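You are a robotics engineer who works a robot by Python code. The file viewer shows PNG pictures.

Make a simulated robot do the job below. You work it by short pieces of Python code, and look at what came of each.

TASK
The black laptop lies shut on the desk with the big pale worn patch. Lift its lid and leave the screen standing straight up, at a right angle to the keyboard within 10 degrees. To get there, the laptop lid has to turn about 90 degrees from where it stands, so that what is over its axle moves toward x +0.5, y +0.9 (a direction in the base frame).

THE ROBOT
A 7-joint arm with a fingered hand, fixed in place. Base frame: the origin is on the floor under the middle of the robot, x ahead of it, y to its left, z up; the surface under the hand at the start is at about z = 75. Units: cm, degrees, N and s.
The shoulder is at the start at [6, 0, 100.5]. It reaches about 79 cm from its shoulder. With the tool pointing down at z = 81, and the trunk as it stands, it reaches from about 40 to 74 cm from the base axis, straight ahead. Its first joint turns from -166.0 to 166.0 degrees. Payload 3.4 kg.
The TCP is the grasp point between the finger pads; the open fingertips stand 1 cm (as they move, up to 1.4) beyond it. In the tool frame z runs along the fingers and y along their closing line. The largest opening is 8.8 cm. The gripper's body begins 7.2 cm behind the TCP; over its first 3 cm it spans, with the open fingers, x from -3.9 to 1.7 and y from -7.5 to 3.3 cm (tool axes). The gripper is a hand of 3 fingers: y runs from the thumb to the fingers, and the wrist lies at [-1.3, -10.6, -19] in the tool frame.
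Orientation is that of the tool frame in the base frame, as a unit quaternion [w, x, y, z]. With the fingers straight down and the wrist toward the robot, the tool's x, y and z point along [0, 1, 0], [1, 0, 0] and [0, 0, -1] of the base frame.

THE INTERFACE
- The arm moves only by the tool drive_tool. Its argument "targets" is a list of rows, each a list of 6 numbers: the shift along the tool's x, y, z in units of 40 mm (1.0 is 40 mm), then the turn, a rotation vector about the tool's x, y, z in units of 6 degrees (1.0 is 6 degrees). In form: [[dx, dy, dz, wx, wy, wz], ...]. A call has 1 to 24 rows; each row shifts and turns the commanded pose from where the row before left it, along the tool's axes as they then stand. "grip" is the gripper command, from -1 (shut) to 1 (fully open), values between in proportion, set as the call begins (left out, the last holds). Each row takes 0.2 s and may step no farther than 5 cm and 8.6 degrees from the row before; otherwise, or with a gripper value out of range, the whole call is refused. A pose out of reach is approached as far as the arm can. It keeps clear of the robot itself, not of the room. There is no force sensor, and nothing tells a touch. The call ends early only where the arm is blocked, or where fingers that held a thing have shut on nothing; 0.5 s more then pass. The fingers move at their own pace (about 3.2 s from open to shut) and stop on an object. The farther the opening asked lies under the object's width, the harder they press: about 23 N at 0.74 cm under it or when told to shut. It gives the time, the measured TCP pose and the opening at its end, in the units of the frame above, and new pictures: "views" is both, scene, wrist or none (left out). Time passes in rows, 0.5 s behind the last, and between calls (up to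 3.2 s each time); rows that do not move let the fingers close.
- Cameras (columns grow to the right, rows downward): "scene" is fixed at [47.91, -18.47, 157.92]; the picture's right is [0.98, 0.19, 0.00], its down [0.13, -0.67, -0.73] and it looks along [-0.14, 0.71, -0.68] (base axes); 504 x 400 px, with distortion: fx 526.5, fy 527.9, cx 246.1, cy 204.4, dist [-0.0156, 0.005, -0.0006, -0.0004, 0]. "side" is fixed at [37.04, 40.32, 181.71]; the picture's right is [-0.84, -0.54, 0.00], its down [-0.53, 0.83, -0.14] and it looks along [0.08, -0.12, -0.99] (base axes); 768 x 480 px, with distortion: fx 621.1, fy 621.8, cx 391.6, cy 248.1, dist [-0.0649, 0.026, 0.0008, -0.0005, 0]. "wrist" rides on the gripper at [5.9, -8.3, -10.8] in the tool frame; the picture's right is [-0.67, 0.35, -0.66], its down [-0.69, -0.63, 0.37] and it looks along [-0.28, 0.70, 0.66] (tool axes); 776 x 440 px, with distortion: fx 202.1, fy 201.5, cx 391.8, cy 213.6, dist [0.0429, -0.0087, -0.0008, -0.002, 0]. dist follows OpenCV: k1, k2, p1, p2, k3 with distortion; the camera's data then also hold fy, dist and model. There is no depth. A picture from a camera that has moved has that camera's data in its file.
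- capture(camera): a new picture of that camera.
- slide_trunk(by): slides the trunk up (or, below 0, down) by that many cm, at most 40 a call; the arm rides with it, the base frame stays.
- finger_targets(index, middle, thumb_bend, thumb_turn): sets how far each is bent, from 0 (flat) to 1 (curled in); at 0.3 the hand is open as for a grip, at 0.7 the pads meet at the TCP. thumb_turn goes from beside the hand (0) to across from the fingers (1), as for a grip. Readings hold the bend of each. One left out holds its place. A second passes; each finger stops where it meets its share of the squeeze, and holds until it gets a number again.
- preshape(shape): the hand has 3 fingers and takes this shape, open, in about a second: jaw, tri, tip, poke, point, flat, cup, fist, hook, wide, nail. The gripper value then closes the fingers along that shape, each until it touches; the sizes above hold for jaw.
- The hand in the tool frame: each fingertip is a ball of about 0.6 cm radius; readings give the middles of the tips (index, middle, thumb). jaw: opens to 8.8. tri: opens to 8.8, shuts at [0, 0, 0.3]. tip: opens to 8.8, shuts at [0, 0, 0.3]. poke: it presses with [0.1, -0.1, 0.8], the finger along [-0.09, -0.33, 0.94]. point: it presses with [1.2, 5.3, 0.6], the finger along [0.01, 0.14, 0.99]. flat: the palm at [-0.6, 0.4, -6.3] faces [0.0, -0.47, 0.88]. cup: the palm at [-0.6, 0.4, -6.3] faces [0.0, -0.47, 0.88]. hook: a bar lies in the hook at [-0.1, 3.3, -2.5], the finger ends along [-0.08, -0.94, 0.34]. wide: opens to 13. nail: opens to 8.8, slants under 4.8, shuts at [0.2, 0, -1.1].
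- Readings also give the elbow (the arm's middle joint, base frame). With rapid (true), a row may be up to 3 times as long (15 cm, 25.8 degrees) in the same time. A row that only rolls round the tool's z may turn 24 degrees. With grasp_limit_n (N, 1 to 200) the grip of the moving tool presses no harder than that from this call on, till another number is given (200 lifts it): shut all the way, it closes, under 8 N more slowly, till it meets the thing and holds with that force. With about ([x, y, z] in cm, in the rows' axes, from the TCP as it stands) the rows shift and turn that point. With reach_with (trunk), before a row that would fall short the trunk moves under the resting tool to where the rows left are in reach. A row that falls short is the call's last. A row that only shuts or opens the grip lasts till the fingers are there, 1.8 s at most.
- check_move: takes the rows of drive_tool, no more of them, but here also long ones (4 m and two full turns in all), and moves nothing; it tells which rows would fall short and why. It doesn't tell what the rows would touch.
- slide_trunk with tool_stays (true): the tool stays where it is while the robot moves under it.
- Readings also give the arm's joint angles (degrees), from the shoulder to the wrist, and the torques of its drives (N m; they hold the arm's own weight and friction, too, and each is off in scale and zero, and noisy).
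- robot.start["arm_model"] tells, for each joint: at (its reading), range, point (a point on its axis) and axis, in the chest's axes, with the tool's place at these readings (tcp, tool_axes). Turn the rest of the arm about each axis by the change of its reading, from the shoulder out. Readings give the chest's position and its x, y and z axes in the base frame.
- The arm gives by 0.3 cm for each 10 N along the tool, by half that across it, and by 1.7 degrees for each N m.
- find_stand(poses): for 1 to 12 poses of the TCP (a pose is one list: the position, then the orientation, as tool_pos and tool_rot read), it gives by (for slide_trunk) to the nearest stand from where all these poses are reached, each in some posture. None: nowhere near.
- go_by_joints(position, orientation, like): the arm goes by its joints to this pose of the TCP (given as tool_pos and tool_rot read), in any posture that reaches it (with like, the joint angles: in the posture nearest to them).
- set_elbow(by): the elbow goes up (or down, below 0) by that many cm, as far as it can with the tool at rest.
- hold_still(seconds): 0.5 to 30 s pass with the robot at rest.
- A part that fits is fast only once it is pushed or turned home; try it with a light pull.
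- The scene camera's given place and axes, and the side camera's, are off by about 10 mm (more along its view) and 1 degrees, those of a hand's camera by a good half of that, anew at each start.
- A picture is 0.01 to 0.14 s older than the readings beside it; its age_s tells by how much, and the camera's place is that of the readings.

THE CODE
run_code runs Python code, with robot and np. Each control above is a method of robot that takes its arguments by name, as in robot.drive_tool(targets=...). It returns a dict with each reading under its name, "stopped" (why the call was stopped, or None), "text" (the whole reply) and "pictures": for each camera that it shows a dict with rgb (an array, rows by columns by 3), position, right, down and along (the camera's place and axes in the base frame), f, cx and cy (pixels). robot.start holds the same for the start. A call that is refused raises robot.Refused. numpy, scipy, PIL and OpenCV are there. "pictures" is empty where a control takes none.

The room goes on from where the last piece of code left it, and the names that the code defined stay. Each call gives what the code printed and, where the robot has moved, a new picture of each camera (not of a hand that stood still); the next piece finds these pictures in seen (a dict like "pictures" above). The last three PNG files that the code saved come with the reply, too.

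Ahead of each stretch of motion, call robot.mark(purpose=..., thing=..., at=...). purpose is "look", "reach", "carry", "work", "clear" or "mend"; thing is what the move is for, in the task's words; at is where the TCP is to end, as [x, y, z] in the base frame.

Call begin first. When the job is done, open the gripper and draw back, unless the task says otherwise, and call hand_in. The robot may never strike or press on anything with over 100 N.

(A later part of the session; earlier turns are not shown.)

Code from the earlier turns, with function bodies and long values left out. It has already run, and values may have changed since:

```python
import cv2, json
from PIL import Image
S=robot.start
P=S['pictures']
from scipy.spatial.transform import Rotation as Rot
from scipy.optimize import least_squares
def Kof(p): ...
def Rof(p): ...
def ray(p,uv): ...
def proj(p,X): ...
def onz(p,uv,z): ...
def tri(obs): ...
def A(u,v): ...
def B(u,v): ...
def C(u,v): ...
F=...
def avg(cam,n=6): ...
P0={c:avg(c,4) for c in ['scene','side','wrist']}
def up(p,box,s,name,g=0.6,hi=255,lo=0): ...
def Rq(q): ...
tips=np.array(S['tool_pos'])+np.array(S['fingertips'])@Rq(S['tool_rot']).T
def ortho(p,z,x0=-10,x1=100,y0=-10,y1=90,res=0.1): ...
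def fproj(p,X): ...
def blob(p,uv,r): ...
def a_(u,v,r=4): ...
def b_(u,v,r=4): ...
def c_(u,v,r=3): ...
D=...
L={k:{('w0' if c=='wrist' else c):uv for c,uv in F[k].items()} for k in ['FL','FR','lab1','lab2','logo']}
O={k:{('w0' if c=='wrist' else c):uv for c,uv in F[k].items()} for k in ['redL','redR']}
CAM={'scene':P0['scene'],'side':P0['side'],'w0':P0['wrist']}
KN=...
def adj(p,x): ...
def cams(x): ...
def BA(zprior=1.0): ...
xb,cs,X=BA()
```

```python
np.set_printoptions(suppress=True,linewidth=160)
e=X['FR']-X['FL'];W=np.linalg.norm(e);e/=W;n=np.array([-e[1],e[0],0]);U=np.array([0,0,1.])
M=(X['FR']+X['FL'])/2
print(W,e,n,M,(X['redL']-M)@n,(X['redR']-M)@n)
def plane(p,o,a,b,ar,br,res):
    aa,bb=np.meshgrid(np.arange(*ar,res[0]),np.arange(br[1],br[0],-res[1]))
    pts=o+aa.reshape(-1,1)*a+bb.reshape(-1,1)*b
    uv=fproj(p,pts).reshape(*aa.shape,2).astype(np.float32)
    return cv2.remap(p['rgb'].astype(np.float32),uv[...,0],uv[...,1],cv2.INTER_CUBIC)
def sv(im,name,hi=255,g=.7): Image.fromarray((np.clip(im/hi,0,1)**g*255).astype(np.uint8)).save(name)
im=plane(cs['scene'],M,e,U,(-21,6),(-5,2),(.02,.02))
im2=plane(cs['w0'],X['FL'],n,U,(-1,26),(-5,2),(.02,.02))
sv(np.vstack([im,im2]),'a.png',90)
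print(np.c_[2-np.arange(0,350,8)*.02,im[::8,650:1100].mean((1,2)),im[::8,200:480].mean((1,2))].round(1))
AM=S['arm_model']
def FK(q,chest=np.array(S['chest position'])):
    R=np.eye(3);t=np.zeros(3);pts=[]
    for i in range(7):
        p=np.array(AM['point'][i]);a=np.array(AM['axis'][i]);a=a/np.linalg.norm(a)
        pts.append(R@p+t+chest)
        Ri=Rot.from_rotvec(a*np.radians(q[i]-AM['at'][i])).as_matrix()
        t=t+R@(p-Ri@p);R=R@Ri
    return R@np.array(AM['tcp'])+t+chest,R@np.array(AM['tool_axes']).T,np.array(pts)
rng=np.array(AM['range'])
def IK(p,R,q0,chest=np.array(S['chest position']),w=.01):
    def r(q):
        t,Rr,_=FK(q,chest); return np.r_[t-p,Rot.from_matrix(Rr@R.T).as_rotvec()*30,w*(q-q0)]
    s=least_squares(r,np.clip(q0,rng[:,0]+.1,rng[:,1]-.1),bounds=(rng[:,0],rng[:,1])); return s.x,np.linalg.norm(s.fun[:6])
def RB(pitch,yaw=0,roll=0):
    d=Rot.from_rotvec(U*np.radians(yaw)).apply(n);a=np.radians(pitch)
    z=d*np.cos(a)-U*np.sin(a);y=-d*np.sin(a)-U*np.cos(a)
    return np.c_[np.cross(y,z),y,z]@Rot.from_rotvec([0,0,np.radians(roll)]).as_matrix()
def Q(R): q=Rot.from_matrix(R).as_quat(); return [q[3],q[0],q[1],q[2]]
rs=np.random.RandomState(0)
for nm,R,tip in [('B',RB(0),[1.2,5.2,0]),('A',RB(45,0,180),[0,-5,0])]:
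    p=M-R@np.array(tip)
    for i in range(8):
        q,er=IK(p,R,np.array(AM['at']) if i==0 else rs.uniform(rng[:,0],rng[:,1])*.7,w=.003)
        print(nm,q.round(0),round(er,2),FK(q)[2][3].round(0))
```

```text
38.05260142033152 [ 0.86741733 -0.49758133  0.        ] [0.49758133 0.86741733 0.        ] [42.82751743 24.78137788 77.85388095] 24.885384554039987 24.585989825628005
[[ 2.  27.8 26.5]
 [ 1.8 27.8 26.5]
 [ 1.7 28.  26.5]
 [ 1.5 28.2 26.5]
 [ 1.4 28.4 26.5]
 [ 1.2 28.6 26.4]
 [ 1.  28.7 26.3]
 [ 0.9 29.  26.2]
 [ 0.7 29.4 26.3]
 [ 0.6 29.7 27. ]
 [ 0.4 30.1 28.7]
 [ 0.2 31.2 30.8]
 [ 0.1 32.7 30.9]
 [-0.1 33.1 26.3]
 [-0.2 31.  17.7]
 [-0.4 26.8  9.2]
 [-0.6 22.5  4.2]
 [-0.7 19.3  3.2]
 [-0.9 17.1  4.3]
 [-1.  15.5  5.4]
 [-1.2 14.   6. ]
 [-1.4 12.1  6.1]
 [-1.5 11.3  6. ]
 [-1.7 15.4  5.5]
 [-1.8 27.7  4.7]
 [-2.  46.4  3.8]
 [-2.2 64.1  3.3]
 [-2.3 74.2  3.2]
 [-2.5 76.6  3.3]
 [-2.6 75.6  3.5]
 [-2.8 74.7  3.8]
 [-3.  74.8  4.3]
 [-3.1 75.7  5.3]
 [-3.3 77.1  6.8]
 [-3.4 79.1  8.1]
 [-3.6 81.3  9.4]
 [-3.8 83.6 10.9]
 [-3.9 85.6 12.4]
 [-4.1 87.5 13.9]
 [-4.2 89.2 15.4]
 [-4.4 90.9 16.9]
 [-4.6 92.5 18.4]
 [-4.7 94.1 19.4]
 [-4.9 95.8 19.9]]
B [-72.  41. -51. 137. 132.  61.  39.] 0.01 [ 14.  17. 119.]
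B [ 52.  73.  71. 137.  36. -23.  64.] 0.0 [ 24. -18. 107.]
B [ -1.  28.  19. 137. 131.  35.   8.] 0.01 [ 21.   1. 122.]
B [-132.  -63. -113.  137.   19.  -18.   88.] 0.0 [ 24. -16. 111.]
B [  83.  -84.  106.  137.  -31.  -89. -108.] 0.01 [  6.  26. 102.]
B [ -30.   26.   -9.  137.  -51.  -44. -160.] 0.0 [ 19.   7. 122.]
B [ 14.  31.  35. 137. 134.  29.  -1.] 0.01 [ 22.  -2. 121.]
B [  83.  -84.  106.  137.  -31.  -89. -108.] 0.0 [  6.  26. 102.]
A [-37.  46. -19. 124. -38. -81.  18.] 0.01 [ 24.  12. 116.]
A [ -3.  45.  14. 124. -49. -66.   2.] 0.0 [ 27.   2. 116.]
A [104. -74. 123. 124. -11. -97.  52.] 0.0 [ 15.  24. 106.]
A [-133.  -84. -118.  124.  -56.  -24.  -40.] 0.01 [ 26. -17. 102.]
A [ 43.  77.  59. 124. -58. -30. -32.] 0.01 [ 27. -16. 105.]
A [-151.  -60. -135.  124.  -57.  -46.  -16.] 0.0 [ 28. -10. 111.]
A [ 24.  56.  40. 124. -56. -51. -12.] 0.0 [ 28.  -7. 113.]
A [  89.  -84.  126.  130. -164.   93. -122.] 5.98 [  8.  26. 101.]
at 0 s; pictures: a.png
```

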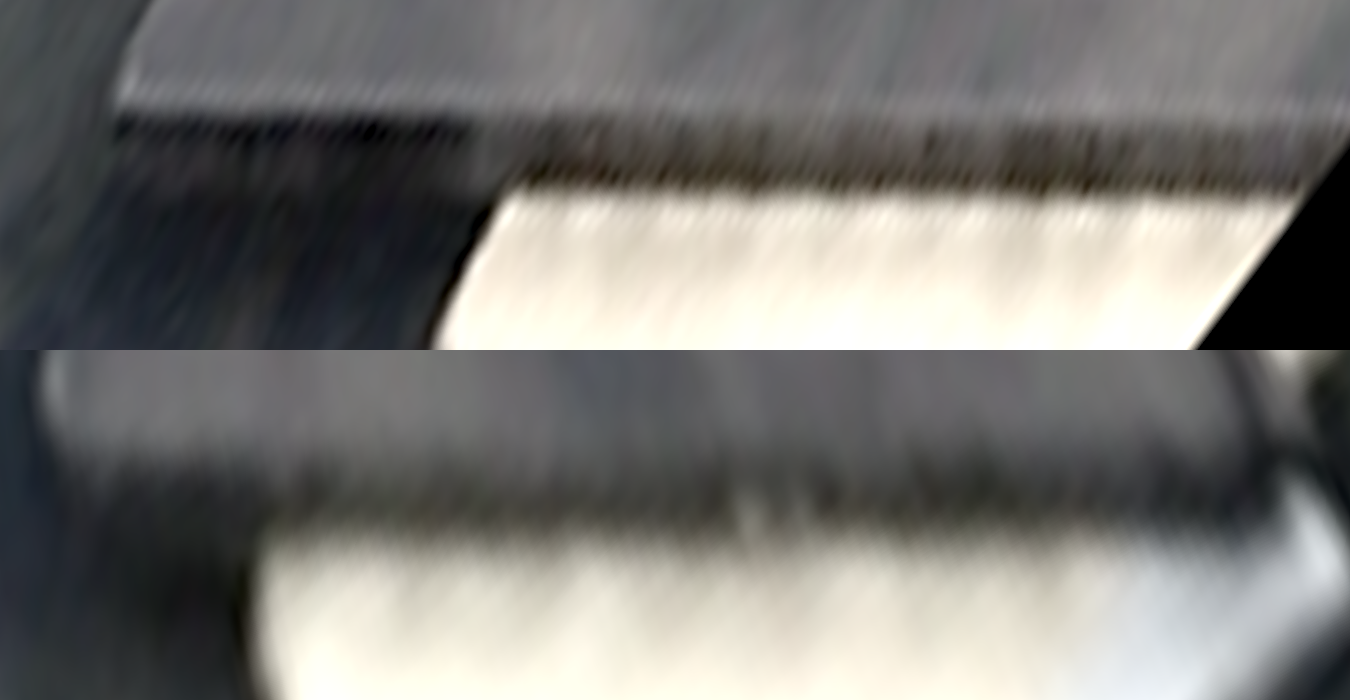

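```python
def RA(pitch): return RB(pitch,0,180)
th=np.array(S['fingertips'][2])
R1=RA(38); tip1=M-4.5*n+3.0*U; p1=tip1-R1@th
q0=np.array(AM['at'])
q1,er=IK(p1,R1,np.array([-40,46,-20,124,-38,-81,18.]),w=.01);print(q1.round(1),er,p1,Q(R1))
for s in np.linspace(0,1,11):
    t,R,pts=FK(q0+(q1-q0)*s);print(round(s,1),t.round(1),'thumb',(t+R@th).round(1),'wrist',pts[5].round(1),'cam',(t+R@[5.9,-8.3,-10.8]).round(1),'elbow',pts[3].round(0))
H=M+24.7*n-0.5*U
q=q1
for a in range(0,91,15):
    tp=H+24.5*(-n*np.cos(np.radians(a))+U*np.sin(np.radians(a)))
    q,er=IK(tp-R1@th,R1,q);print(a,q.round(0),round(er,2))
def rows_to(p0,R0,poses):
    out=[]
    for p,R in poses:
        out.append(list(np.r_[R0.T@(p-p0)/4,np.degrees(Rot.from_matrix(R0.T@R).as_rotvec())/6]));p0,R0=p,R
    return [[float(v) for v in r] for r in out]
def line(p0,R0,p1,R1,N):
    w=Rot.from_matrix(R0.T@R1).as_rotvec()
    return [(p0+(p1-p0)*s,R0@Rot.from_rotvec(w*s).as_matrix()) for s in np.arange(1,N+1)/N]
p0=np.array(S['tool_pos']);R0=Rq(S['tool_rot'])
print(robot.check_move(targets=rows_to(p0,R0,line(p0,R0,p1,R1,16))))
```

```text
[-34.4  42.5 -23.7 132.9 -42.2 -94.6  16.3] 0.005233806833885237 [42.12836622 23.50227868 84.91066162] [np.float64(0.11286787397706598), np.float64(0.23141343560606617), np.float64(0.8684921182623515), np.float64(0.4235919089891449)]
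0.0 [ 15.1  42.9 120.5] thumb [ 10.1  43.  120.4] wrist [  4.6  41.6 139.5] cam [  6.8  48.8 131.3] elbow [  5.  17. 121.]
0.1 [ 23.2  47.9 116.4] thumb [ 18.2  47.3 115.7] wrist [ 10.6  45.  133.9] cam [ 12.9  52.5 126. ] elbow [  7.  17. 120.]
0.2 [ 31.   50.9 111.6] thumb [ 26.3  49.5 110.4] wrist [ 17.2  46.3 127.8] cam [ 19.2  54.  120. ] elbow [  9.  17. 120.]
0.3 [ 38.   51.9 106.2] thumb [ 33.7  49.8 104.7] wrist [ 23.8  45.4 121.4] cam [ 25.2  53.2 113.6] elbow [ 11.  17. 120.]
0.4 [ 43.7  51.  100.5] thumb [39.9 48.2 98.7] wrist [ 29.9  42.5 115. ] cam [ 30.5  50.3 107.1] elbow [ 13.  17. 120.]
0.5 [47.7 48.4 94.8] thumb [44.4 45.  92.9] wrist [ 34.8  37.8 108.7] cam [ 34.5  45.6 100.9] elbow [ 15.  16. 119.]
0.6 [49.7 44.4 89.6] thumb [47.  40.6 87.6] wrist [ 38.2  31.6 103. ] cam [36.9 39.6 95.4] elbow [ 17.  15. 119.]
0.7 [49.8 39.5 85.7] thumb [47.5 35.7 83.3] wrist [39.6 24.6 97.9] cam [37.5 32.9 90.8] elbow [ 18.  14. 119.]
0.8 [48.2 34.2 83.5] thumb [46.3 30.5 80.6] wrist [39.1 17.3 93.6] cam [36.4 26.2 87.5] elbow [ 20.  13. 118.]
0.9 [45.5 28.9 83.2] thumb [43.8 25.5 79.8] wrist [36.7 10.3 90.4] cam [33.9 19.9 85.6] elbow [ 22.  12. 118.]
1.0 [42.1 23.5 84.9] thumb [40.6 20.9 80.9] wrist [32.5  4.2 88.2] cam [30.2 14.6 85. ] elbow [ 23.  10. 118.]
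0 [-35.  51. -18. 122. -36. -91.  16.] 0.01
15 [-38.  38. -21. 127. -39. -83.  20.] 0.01
30 [-40.  27. -22. 125. -41. -73.  26.] 0.01
45 [-43.  23. -21. 118. -42. -62.  32.] 0.01
60 [-45.  25. -19. 106. -43. -52.  39.] 0.01
75 [-46.  32. -17.  89. -45. -44.  46.] 0.01
90 [-45.  44. -16.  68. -49. -35.  55.] 0.02
{'stopped': None, 'text': 'would fall short: row 10, 11, 12, 13, 14, 15, 16 (row 10: joint 4 at its end (1 is at the shoulder); short by 1.3 cm and 2.0 degrees; another posture of the arm reaches the last pose; with reach_with the robot looks for a place from which the rows are in reach)\nfingertips at the last pose, as now bent (base frame): [[43.5, 26.4, 88.7], [44.8, 25.8, 88.7], [40.8, 20.8, 80.9]]', 'would fall short': 'row 10, 11, 12, 13, 14, 15, 16 (row 10: joint 4 at its end (1 is at the shoulder); short by 1.3 cm and 2.0 degrees; another posture of the arm reaches the last pose; with reach_with the robot looks for a place from which the rows are in reach)', 'fingertips at the last pose, as now bent (base frame)': [[43.5, 26.4, 88.7], [44.8, 25.8, 88.7], [40.8, 20.8, 80.9]], 'pictures': {}}
at 0 s; pictures: scene, wrist, side
```

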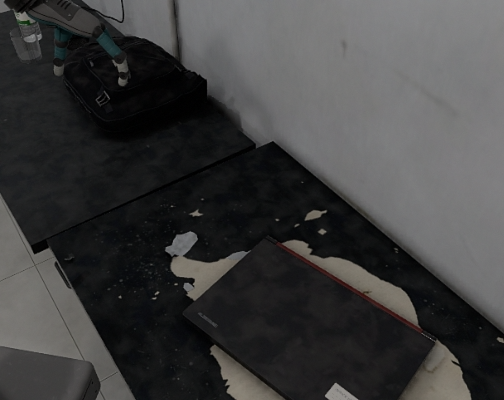

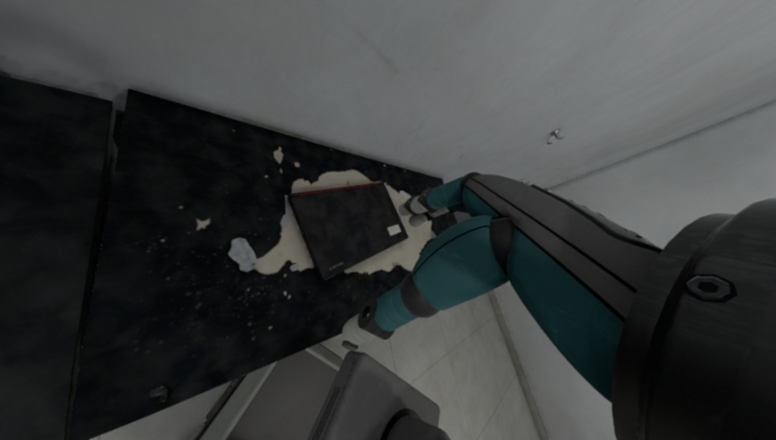

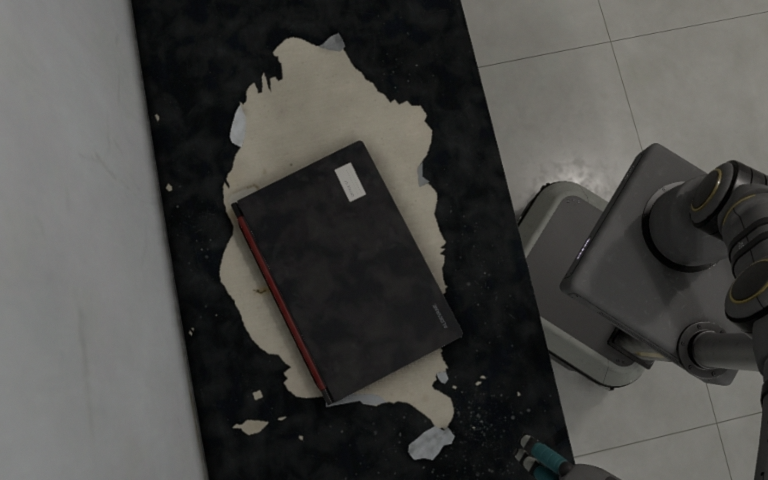

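```python
R1=RA(42); tip1=M-4.0*n+7.0*U; p1=tip1-R1@th
q1,er=IK(p1,R1,np.array([-40,40,-22,124,-38,-81,18.]),w=.01);print(q1.round(1),er)
print(min((lambda f:(f[0]+f[1]@th)[2])(FK(q0+(q1-q0)*s)) for s in np.linspace(0,1,41)))
robot.mark(purpose='reach',thing='laptop lid',at=p1.tolist())
r=robot.go_by_joints(position=p1.tolist(),orientation=[float(v) for v in Q(R1)],like=q1.tolist())
print(r['text'])
r1=r
P1={c:avg(c,4) for c in ['scene','side','wrist']}
up(P1['wrist'],(0,0,776,440),2,'a.png')
```

```text
[-38.   30.1 -27.  135.5 -46.3 -82.5  21.4] 0.0064230838452693974
84.4067556381525
clock: 6.2
tool_pos: [42.61, 24.31, 88.75]
tool_rot: [0.104, 0.234, 0.883, 0.392]
gripper_width: 8.77
shape: jaw
bend: [0.3, 0.3, 0.3, 0.97]
fingertips: [[0.56, 4.87, 0.2], [-0.87, 4.98, 0.32], [0.03, -5.07, 0.1]]
joint angles: [-37.8, 30.3, -26.9, 135.2, -46.6, -82.5, 21.7]
joint torques: [0.01, -9.59, -1.71, -2.44, 0.26, -0.86, 0.17]
elbow: [19.4, 8.65, 121.71]
trunk travel left (down, up): [-47.8, 11.2]
chest position: [-0.02, 0.1, 100.55]
chest axes: [[1.0, 0.0, 0.0003], [0.0, 1.0, -0.0008], [-0.0003, 0.0008, 1.0]]
at 6 s; pictures: scene, wrist, side, a.png
```

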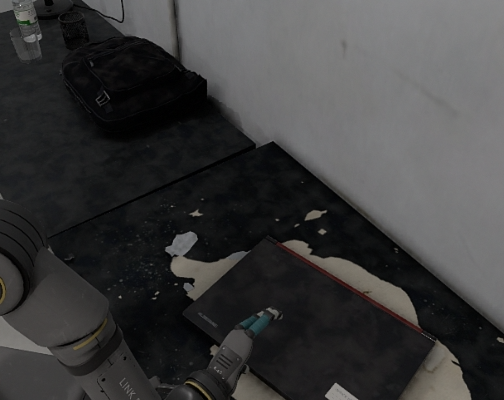

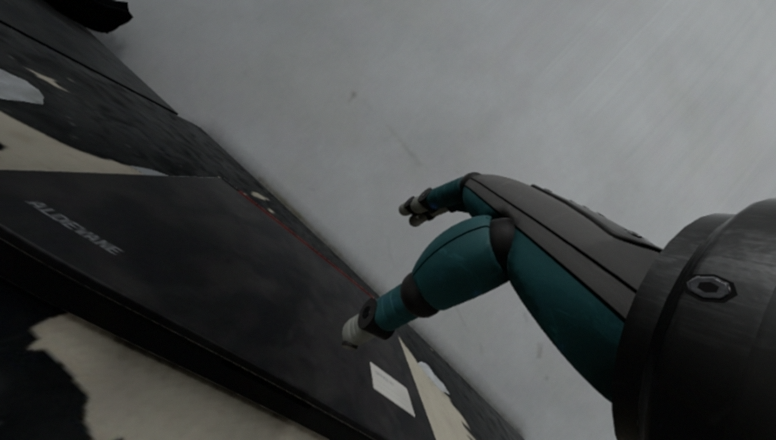

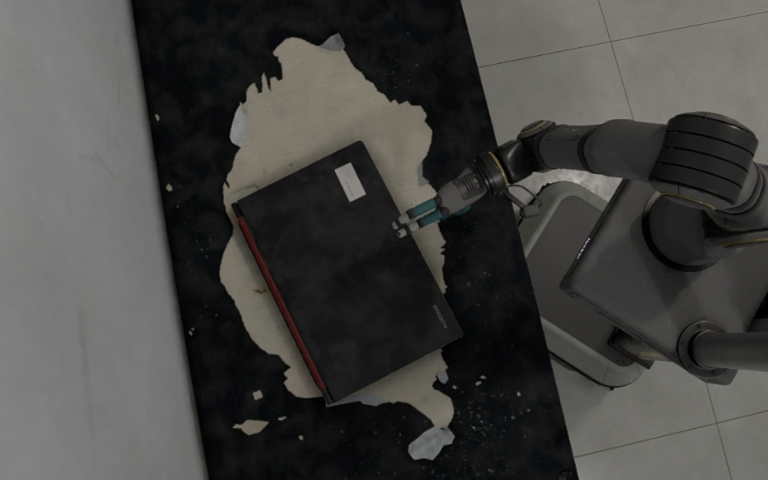

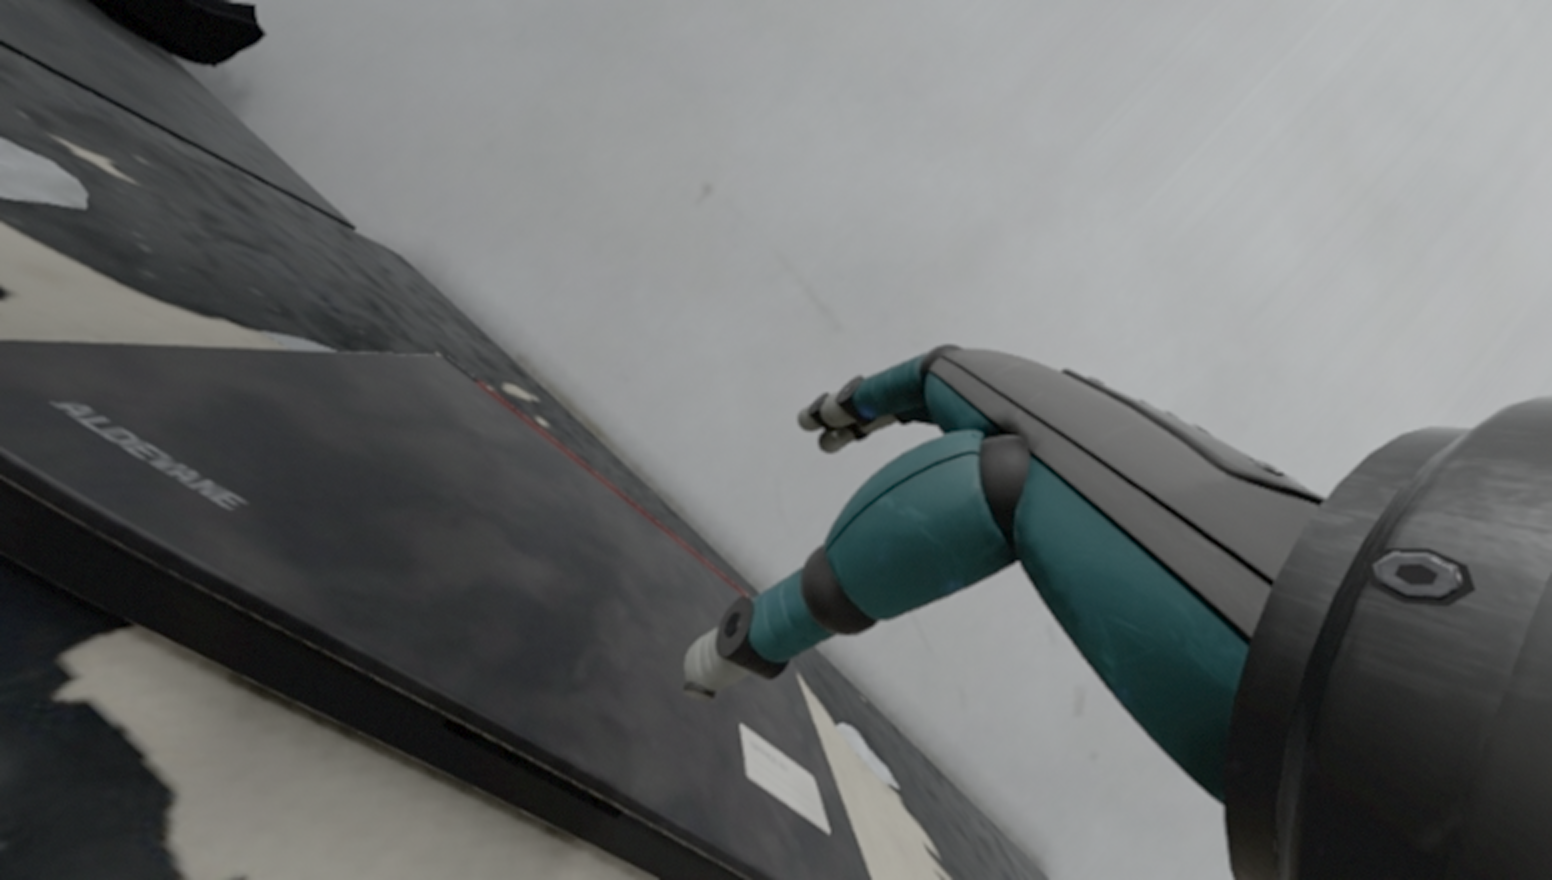

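```python
P1['wrist']=avg('wrist',10)
up(P1['wrist'],(170,300,430,440),6,'a.png',hi=90)
up(P1['wrist'],(0,130,300,370),5,'b.png',hi=140)
im=np.hstack([up(P1['scene'],(220,295,300,365),10,None),up(P1['side'],(380,185,460,255),10,None)])
def tipsof(r): return np.array(r['tool_pos'])+np.array(r['fingertips'])@Rq(r['tool_rot']).T
t1=tipsof(r1)
for c,b,o in(('scene',(220,295),0),('side',(380,185),800)):
    for uv in fproj(cs[c],t1):
        print(c,uv);cv2.circle(im,(int((uv[0]-b[0]+.5)*10+o),int((uv[1]-b[1]+.5)*10)),40,(255,0,0),1)
Image.fromarray(im).save('c.png')
w1=adj(P1['wrist'],xb[12:18])
for k in X: print(k,fproj(w1,X[k]).round(1))
print(fproj(w1,t1))
```

```text
scene [273.00530666 311.32209135]
scene [281.27373131 315.77393534]
scene [247.01844052 369.82048114]
side [398.38250023 232.02570518]
side [392.94147316 224.00238146]
side [433.83908557 217.30944213]
diam [[271.1 207.8]]
leaf [[259.4 193.1]]
sm [[244.7 190.5]]
dot [[220.  174.2]]
pair [[326.3 243.6]]
p1 [[545.8 248.1]]
p2 [[1108.3  369.3]]
p3 [[14532664.9  4333202.2]]
p4 [[-72.8 110.8]]
star [[48.6 74.2]]
p5 [[71.7 75.2]]
p6 [[239.7 166.6]]
cor [[200.4 124.4]]
FL [[-70.8 158.5]]
FR [[446.5 467. ]]
lab1 [[368.7 356.9]]
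lab2 [[372.7 383.8]]
logo [[ 76.8 221.4]]
redL [[238.2 188.5]]
redR [[379.4 299.7]]
[[406.43915095 208.34747957]
 [416.16790076 218.96344052]
 [358.28368115 327.65248434]]
at 6 s; pictures: a.png, b.png, c.png
```

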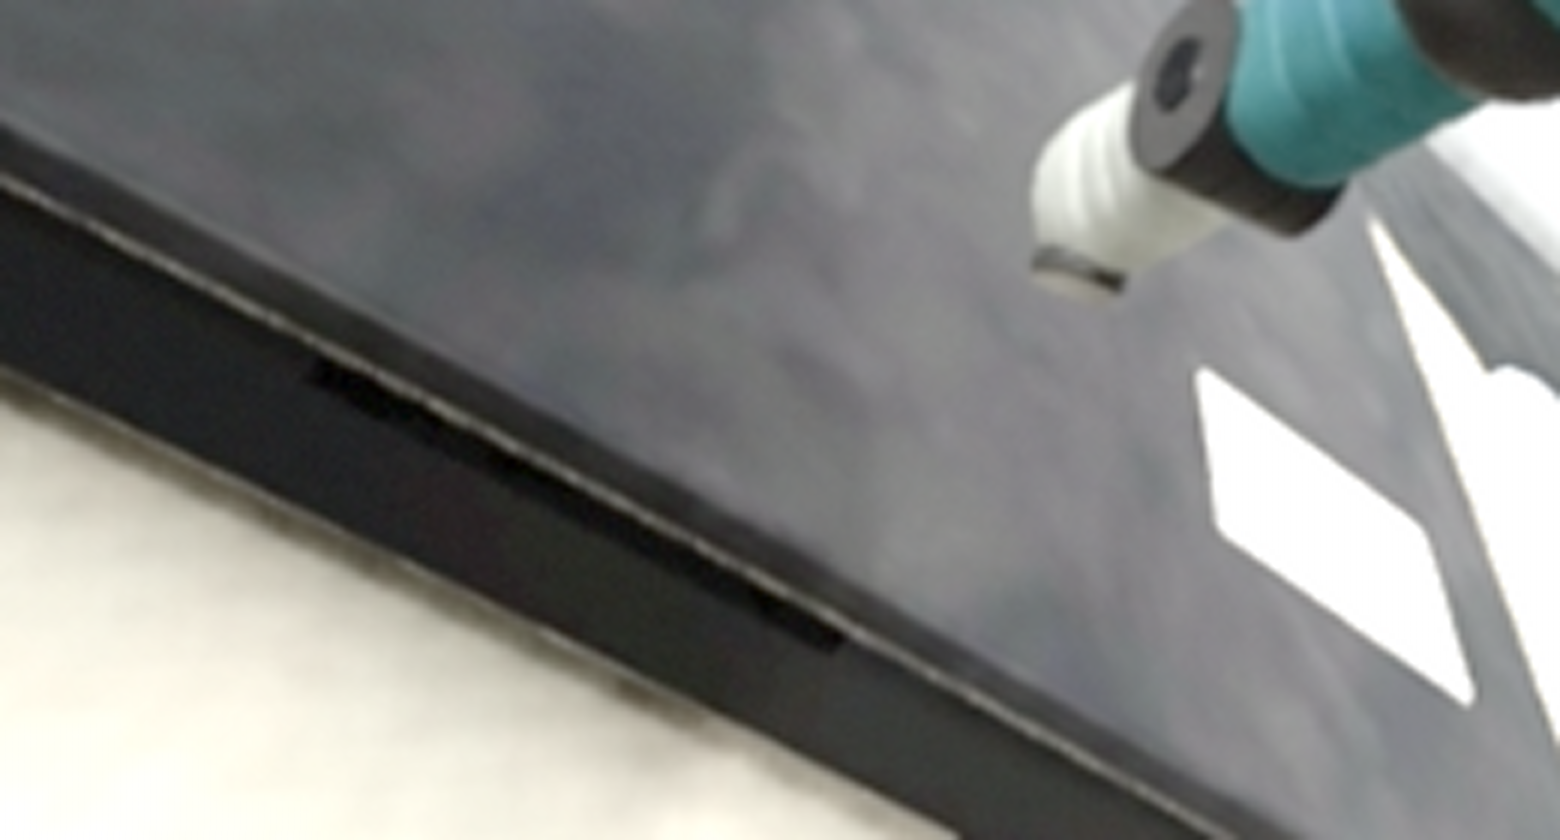

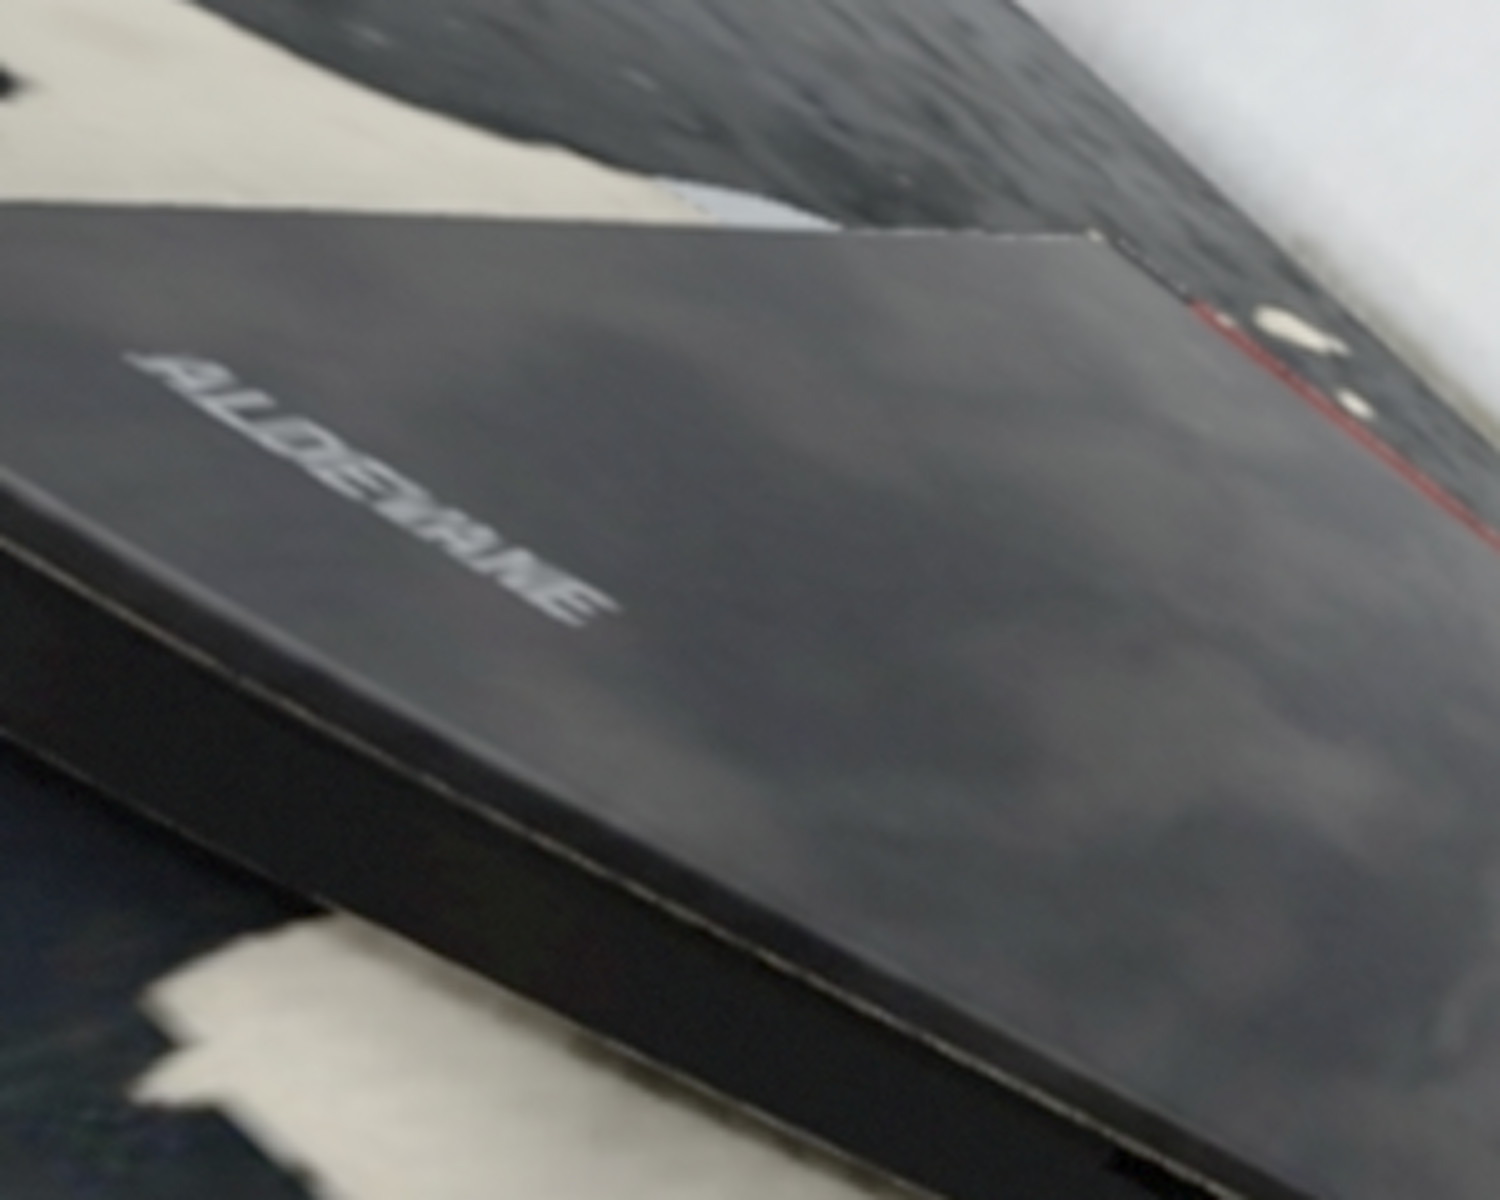

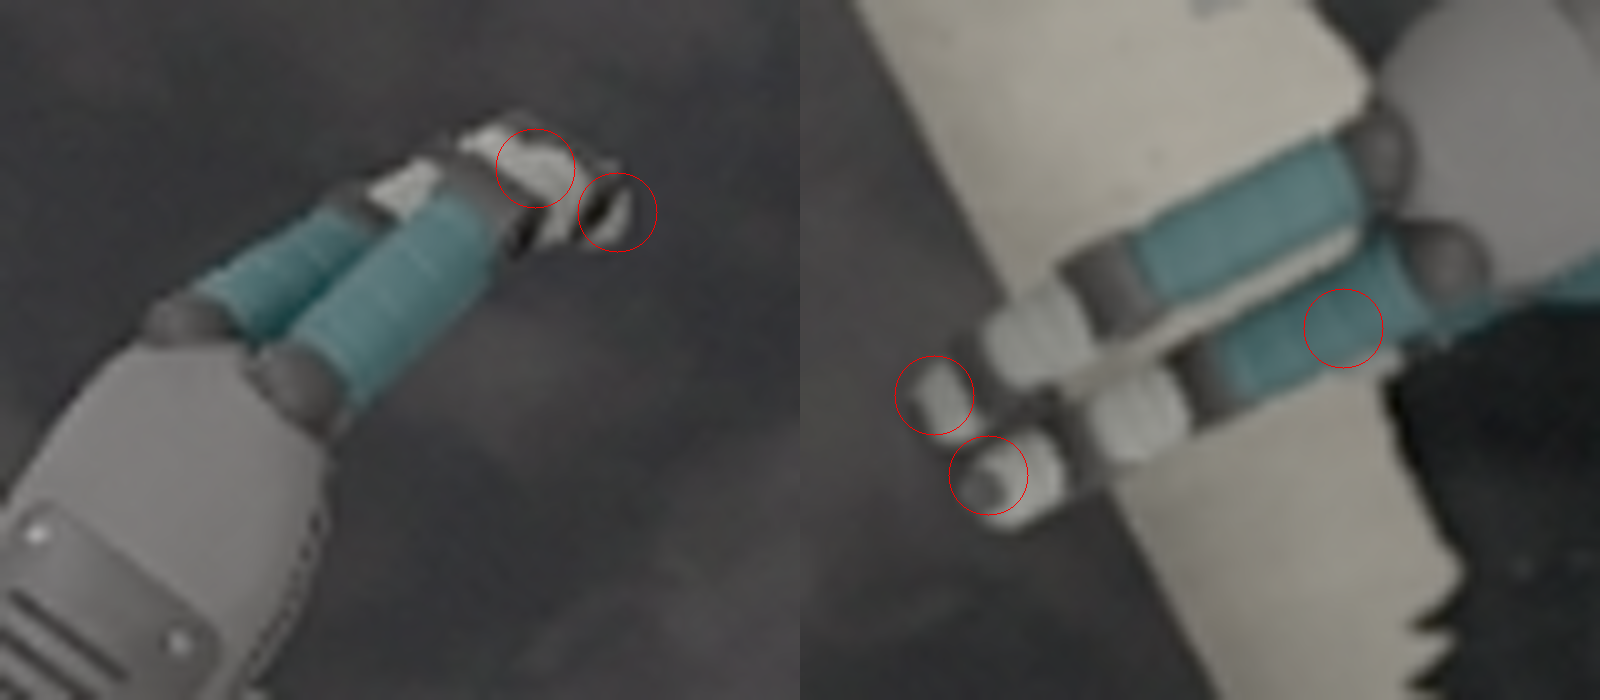

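```python
def Wa(u,v): return (170+(u+.5)/6-.5,300+(v+.5)/6-.5)
def Wb(u,v): return ((u+.5)/5-.5,130+(v+.5)/5-.5)
def Sa(u,v): return (170+(u+.5)/10-.5,295+(v+.5)/10-.5)
CAM['w1']=P1['wrist']
L['lab1']['w1']=Wa(1196,364);L['lab2']['w1']=Wa(1216,526)
L['lab3']=dict(w1=Wa(1474,714),side=B(564,168),w0=C(791,434))
L['lab4']=dict(w1=Wa(1423,528),side=B(496,200),w0=C(770,382))
L['logo']['w1']=Wb(385,490);L['logo']['scene']=Sa(378,250)
D['diam']['w1']=Wb(1354,403);D['sm']['w1']=Wb(1224,320);D['leaf']['w1']=Wb(1294,329)
D['cor']['w1']=Wb(1003,-15)
del D['cor']['w1']
D['star']['w1']=(47.5,78.5)
D['k1']=dict(w1=Wb(134,998),scene=Sa(396,540));D['k2']=dict(w1=Wb(125,1093),scene=Sa(399,600))
O['redL']['w1']=Wb(1195,304)
KN=[('scene',tips[1],(122.3,81.5),1),('scene',tips[2],(58.2,70.8),1),('w1',t1[0],(403.7,209.3),.5),('w1',t1[1],(414.9,220.3),.5),('w1',t1[2],(353.7,332.1),.8),
('side',t1[0],(380+20.3-.5,185+48.5-.5),1),('side',t1[1],(380+14.5-.5,185+40.3-.5),1),('scene',t1[1],(220+59.3-.5,295+21.3-.5),1)]
xb,cs,X=BA()
for G in (D,L,O):
    for k,o in G.items(): print(k,X[k].round(2),{c:(fproj(cs[c],X[k])[0]-uv).round(1).tolist() for c,uv in o.items()})
for c,Xk,uv,s in KN: print(c,(fproj(cs[c],Xk)[0]-uv).round(1))
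e=X['FR']-X['FL'];W=np.linalg.norm(e);e/=W;n=np.array([-e[1],e[0],0]);M=(X['FR']+X['FL'])/2
print(W,n,M)
im=plane(cs['w1'],M,e,U,(-16,10),(-4,1.5),(.02,.02))
for z in range(0,-4,-1): im[int((1.5-z)/.02),::8]=(255,0,0)
im[::8,800]=(255,0,0)
sv(im,'a.png',90)
```

```text
97.3143167268008 181
[ 0.56 -0.7  -0.36  0.78 -0.52 -0.59  0.43  0.38 -1.07  0.11  0.3   0.5   0.13 -0.3   0.53  0.04  0.46 -0.21 75.07 77.8 ]
[0.23 0.22 0.15 0.12 0.13 0.12 0.49 0.47 0.21 0.26 0.28 0.12 0.04 0.05 0.07 0.09 0.09 0.09 0.09 0.05 0.07 0.11]
diam [50.44 61.66 75.07] {'scene': [0.1, 0.0], 'side': [0.1, 0.1], 'w0': [-0.1, 0.1], 'w1': [0.3, -0.1]}
leaf [48.31 66.54 75.07] {'scene': [-0.0, 0.0], 'side': [0.1, 0.0], 'w0': [-0.2, 0.1], 'w1': [0.7, -0.1]}
sm [44.82 62.6  75.07] {'scene': [0.2, 0.0], 'side': [0.0, -0.1], 'w0': [0.0, 0.1], 'w1': [-0.0, -0.5]}
dot [40.32 63.45 75.07] {'scene': [0.1, 0.0], 'side': [-0.0, -0.0], 'w0': [-0.1, 0.1]}
pair [66.58 59.41 75.07] {'scene': [-0.2, 1.9], 'side': [-2.4, 0.0], 'w0': [-1.1, 3.0]}
p1 [20.02 39.36 75.07] {'scene': [-0.2, 0.7], 'side': [-4.2, 5.7], 'w0': [0.4, 0.4]}
p2 [19.91 38.35 75.07] {'scene': [0.2, -0.4], 'side': [4.2, -5.0], 'w0': [-0.6, -0.3]}
p3 [13.27 37.29 75.07] {'scene': [0.0, 0.3], 'side': [0.0, 0.4], 'w0': [0.1, -0.0]}
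p4 [23.11 42.24 75.07] {'scene': [0.1, 0.3], 'side': [-0.1, 0.2], 'w0': [0.0, 0.1]}
star [22.1  62.13 75.07] {'scene': [-0.0, -0.0], 'w0': [-0.0, 0.1], 'w1': [0.1, 0.0]}
p5 [22.37 66.98 75.07] {'scene': [0.0, -0.0], 'w0': [-0.0, 0.0]}
p6 [44.47 77.01 75.07] {'scene': [0.1, -0.2], 'w0': [-0.0, 0.2]}
cor [35.27 91.61 75.07] {'scene': [-0.3, 0.0], 'w0': [0.1, -0.2]}
k1 [32.94 29.34 75.07] {'w1': [0.0, -0.1], 'scene': [0.0, 0.6]}
k2 [33.24 28.37 75.07] {'w1': [-0.0, 0.1], 'scene': [0.1, -0.3]}
FL [26.66 34.13 77.8 ] {'scene': [-0.2, -0.1], 'side': [-0.1, -1.0], 'w0': [-1.1, -0.1]}
FR [59.8  15.17 77.8 ] {'side': [-0.2, 0.1], 'w0': [0.7, 0.5]}
lab1 [55.26 25.6  77.8 ] {'scene': [-0.1, -0.1], 'side': [-0.3, 0.1], 'w0': [0.4, 0.8], 'w1': [-0.0, 0.1]}
lab2 [53.61 22.9  77.8 ] {'scene': [-0.1, -0.1], 'side': [-0.0, 0.6], 'w0': [0.2, -0.5], 'w1': [0.2, 0.1]}
logo [31.74 33.61 77.8 ] {'scene': [0.0, -0.2], 'side': [0.0, 0.0], 'w0': [0.3, -0.2], 'w1': [-0.0, 0.0]}
lab3 [59.04 19.45 77.8 ] {'w1': [0.1, -0.1], 'side': [0.4, -0.2], 'w0': [-0.6, -0.5]}
lab4 [60.83 22.27 77.8 ] {'w1': [-0.3, 0.0], 'side': [-0.1, -0.5], 'w0': [-0.3, 0.3]}
redL [41.53 54.37 77.59] {'scene': [0.4, -0.4], 'side': [1.4, -0.3], 'w0': [-0.3, -0.6], 'w1': [-0.1, 0.1]}
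redR [69.76 37.93 77.97] {'scene': [-0.0, 0.0], 'side': [0.1, -0.1], 'w0': [-0.1, -0.4]}
scene [ 0.1 -0.2]
scene [-0.6 -0.6]
w1 [0.8 0.2]
w1 [-0.5 -0.1]
w1 [ 0.  -0.1]
side [0.  0.4]
side [0.4 0.6]
scene [ 0.6 -0.4]
38.17410354482114 [0.49669531 0.86792498 0.        ] [43.23033991 24.64797995 77.80088403]
at 6 s; pictures: a.png
```

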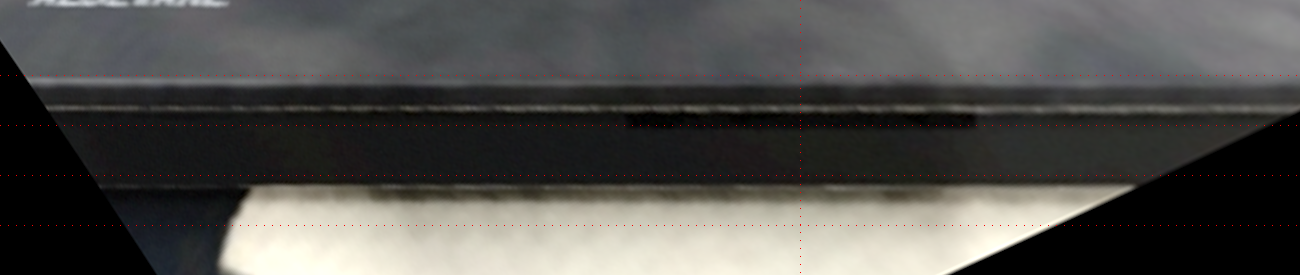

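```python
def pose(r): return np.array(r['tool_pos']),Rq(r['tool_rot'])
def loc(x): return np.array([(x-M)@e,(x-M)@n,x[2]])
def rep(r):
    print('stopped',r['stopped'],'thumb(e,n,z)',loc(tipsof(r)[2]).round(2),'tip',r['fingertips'][2],'bend',r['bend'],'\nq',r['joint angles'],'tau',r['joint torques'],'chest',r['chest position'])
cp,cR=p1,R1
def go(poses,**k):
    global cp,cR
    r=robot.drive_tool(targets=rows_to(cp,cR,poses),**k); cp,cR=poses[-1]
    print('cmd thumb',loc(cp+cR@th).round(2));rep(r);return r
def TP(nn,z,pitch,ee=0):
    R=RA(pitch);t=M+nn*n+ee*e;t=np.array([t[0],t[1],z]);return t-R@th,R
rep(r1);print(loc(cp+cR@th))
ps=[TP(-3.7,83.3,42,-.3),TP(-3.1,81.2,42,-.2),TP(-2.5,79.3,42,-.1),TP(-1.9,78.0,42),TP(-1.3,77.4,42)]
robot.mark(purpose='reach',thing='laptop lid',at=ps[-1][0].tolist())
r2=go(ps)
P2={c:avg(c,6) for c in ['scene','side','wrist']}
w2=adj(P2['wrist'],xb[12:18])
def front(w,name,zr=(-4,1.5)):
    im=plane(w,M,e,U,(-16,10),zr,(.02,.02))
    for z in range(0,-4,-1): im[int((zr[1]-z)/.02),::8]=(255,0,0)
    im[::8,800]=(255,0,0)
    if name: sv(im,name,90)
    return im
sv(np.vstack([front(cs['w1'],None),front(w2,None)]),'a.png',90)
up(P2['wrist'],(220,240,480,400),6,'b.png',hi=120)
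```

```text
stopped None thumb(e,n,z) [-0.39 -3.93 84.92] tip [0.03, -5.07, 0.1] bend [0.3, 0.3, 0.3, 0.97] 
q [-37.8, 30.3, -26.9, 135.2, -46.6, -82.5, 21.7] tau [0.01, -9.59, -1.71, -2.44, 0.26, -0.86, 0.17] chest [-0.02, 0.1, 100.55]
[-0.4199624  -4.08429856 84.85388095]
cmd thumb [-0.  -1.3 77.4]
stopped None thumb(e,n,z) [ 0.01 -1.29 77.32] tip [0.03, -5.07, 0.1] bend [0.3, 0.3, 0.3, 0.97] 
q [-34.8, 48.8, -19.7, 124.1, -38.7, -87.3, 17.0] tau [-0.1, -10.83, -1.72, -1.81, 0.27, -1.06, 0.05] chest [-0.01, 0.11, 100.55]
at 8 s; pictures: scene, wrist, side, a.png, b.png
```

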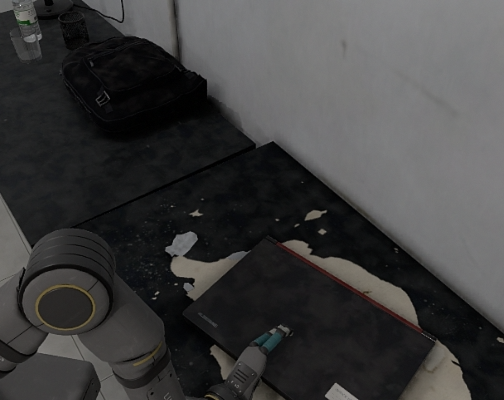

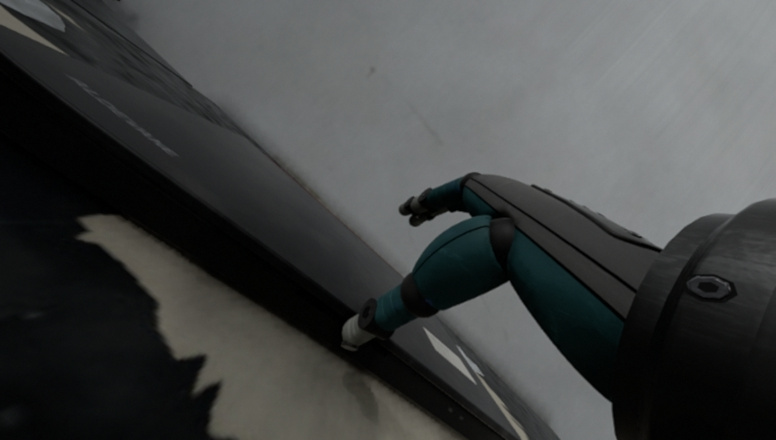

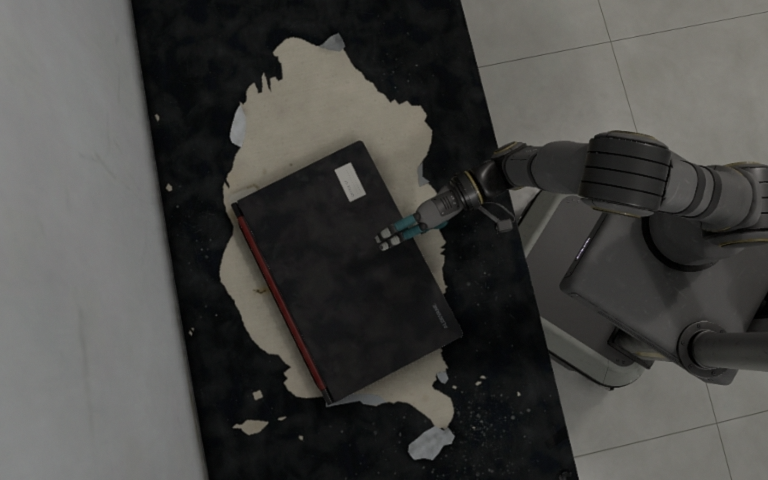

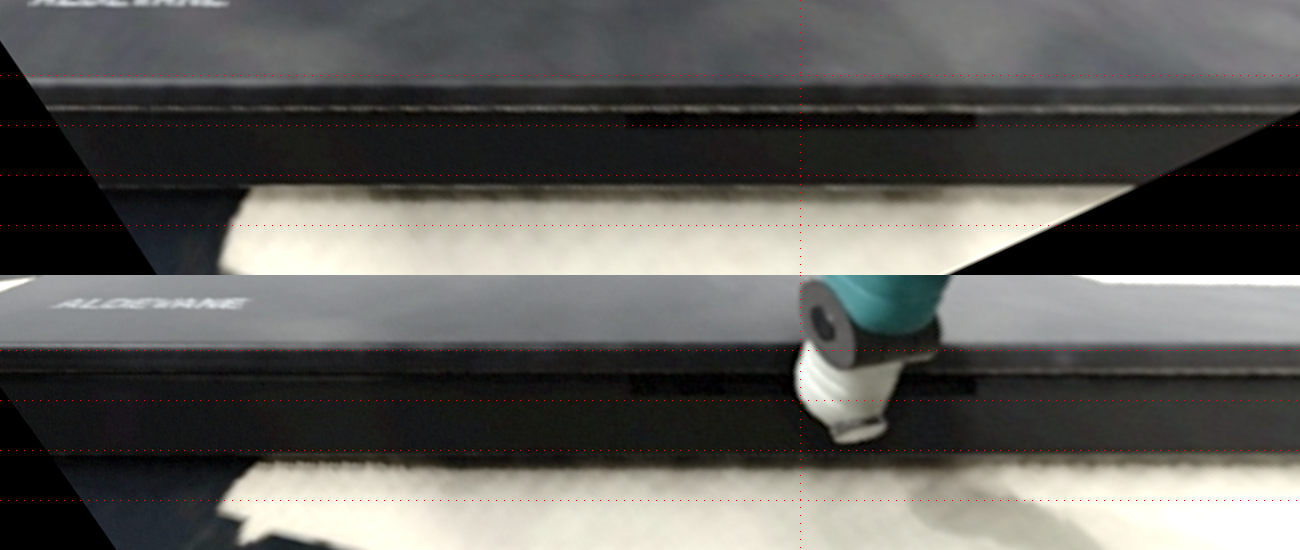

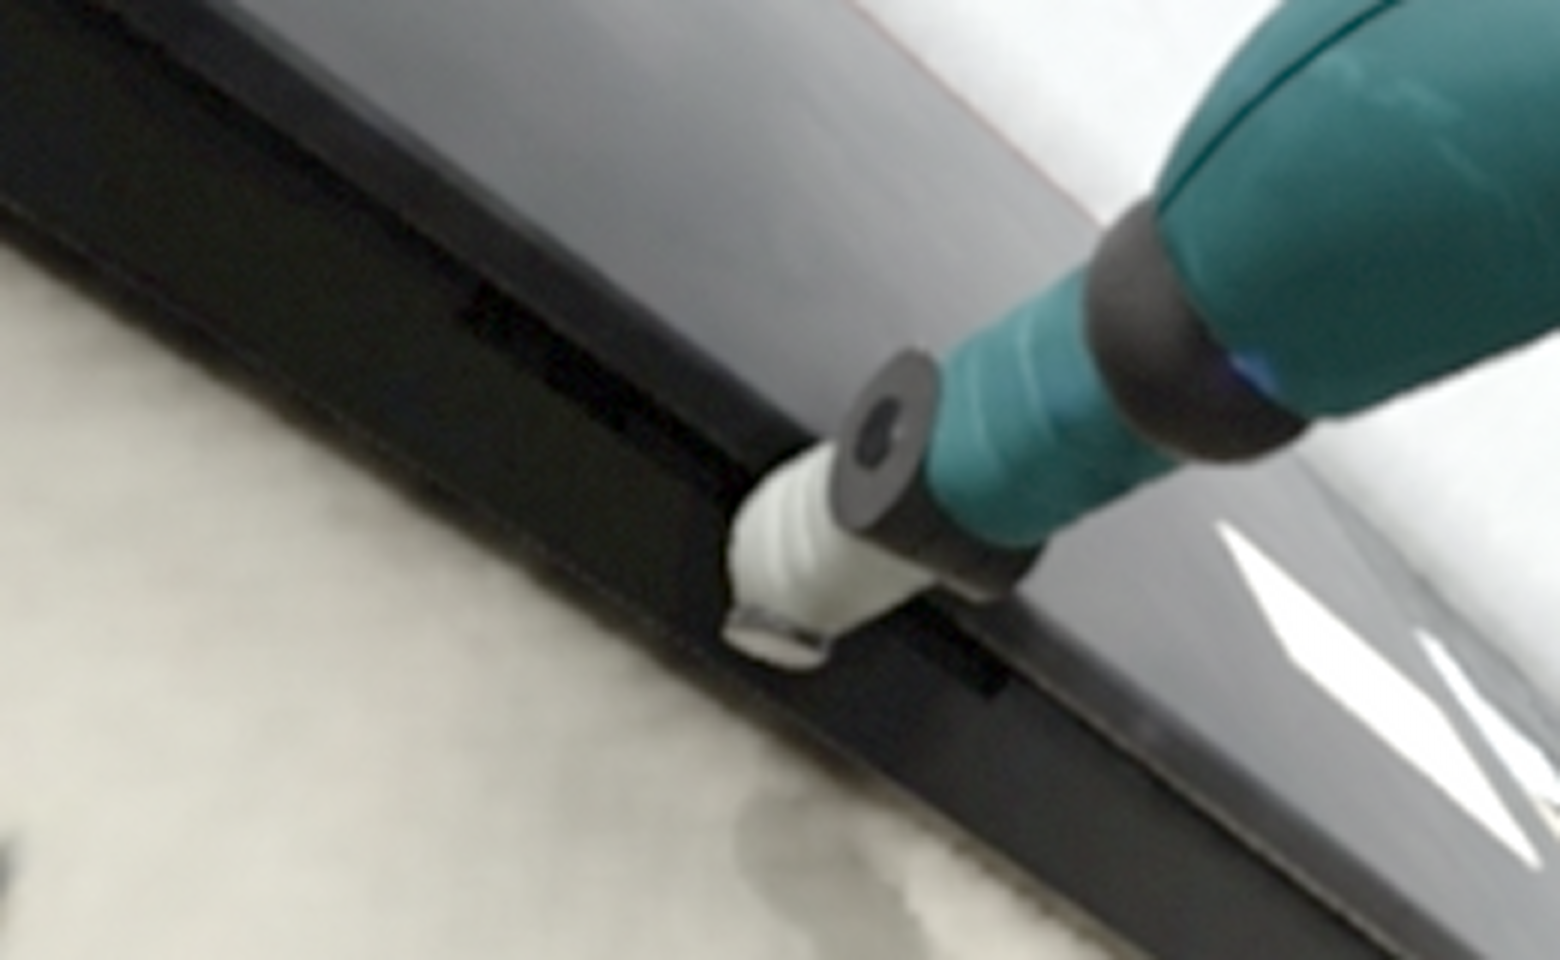

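```python
def Wc(u,v): return (220+(u+.5)/6-.5,240+(v+.5)/6-.5)
for k,uv in [('lab1',Wc(1218,518)),('lab2',Wc(1292,658)),('lab3',Wc(1543,875)),('lab4',Wc(1447,715))]:
    print(k,fproj(w2,X[k])[0]-uv)
ims=[]
for w in (cs['scene'],cs['side'],cs['w1'],w2):
    a=plane(w,M,e,n,(-20,-8),(-2,5),(.02,.02))*2
    b=plane(w,M-U*(xb[19]-xb[18]),e,n,(-14,-2),(-6,1),(.02,.02))
    im=np.hstack([a,b]);im[::50,::5]=(255,0,0);im[::5,::50]=(255,0,0);ims.append(im)
sv(np.vstack(ims),'a.png',180)
print(loc(cs['w1']['position']),loc(w2['position']))
for r in (r1,r2): print(np.degrees(Rot.from_matrix(pose(r)[1]@RA(42).T).as_rotvec())@np.c_[e,n,U])
for p,r in ((P1['wrist'],r1),(P2['wrist'],r2),(P0['wrist'],S)):
    t,R=pose(r);print(R.T@(p['position']-t),(Rof(p)@R).round(4).ravel())
```

```text
lab1 [-3.37823092 -0.08918431]
lab2 [-2.78947056  0.86062282]
lab3 [-0.96279312  2.22161754]
lab4 [-3.83950779 -0.44601767]
[ -6.33203761 -13.79380979  90.07857037] [ -5.86624665 -10.98284545  82.71027405]
[-0.12002334 -0.01202592  0.09123336]
[-0.12002334 -0.01202592  0.09123336]
[  6.01487228  -8.45156215 -10.82492534] [-0.6688  0.3505 -0.6556 -0.6864 -0.6299  0.3635 -0.2855  0.6931  0.6618]
[  5.9526418   -8.16454717 -10.8504159 ] [-0.6683  0.3472 -0.6579 -0.686  -0.6298  0.3644 -0.2878  0.6949  0.659 ]
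[  5.89098825  -8.321246   -10.95012888] [-0.6683  0.352  -0.6553 -0.688  -0.6275  0.3645 -0.2829  0.6945  0.6616]
at 8 s; pictures: a.png
```

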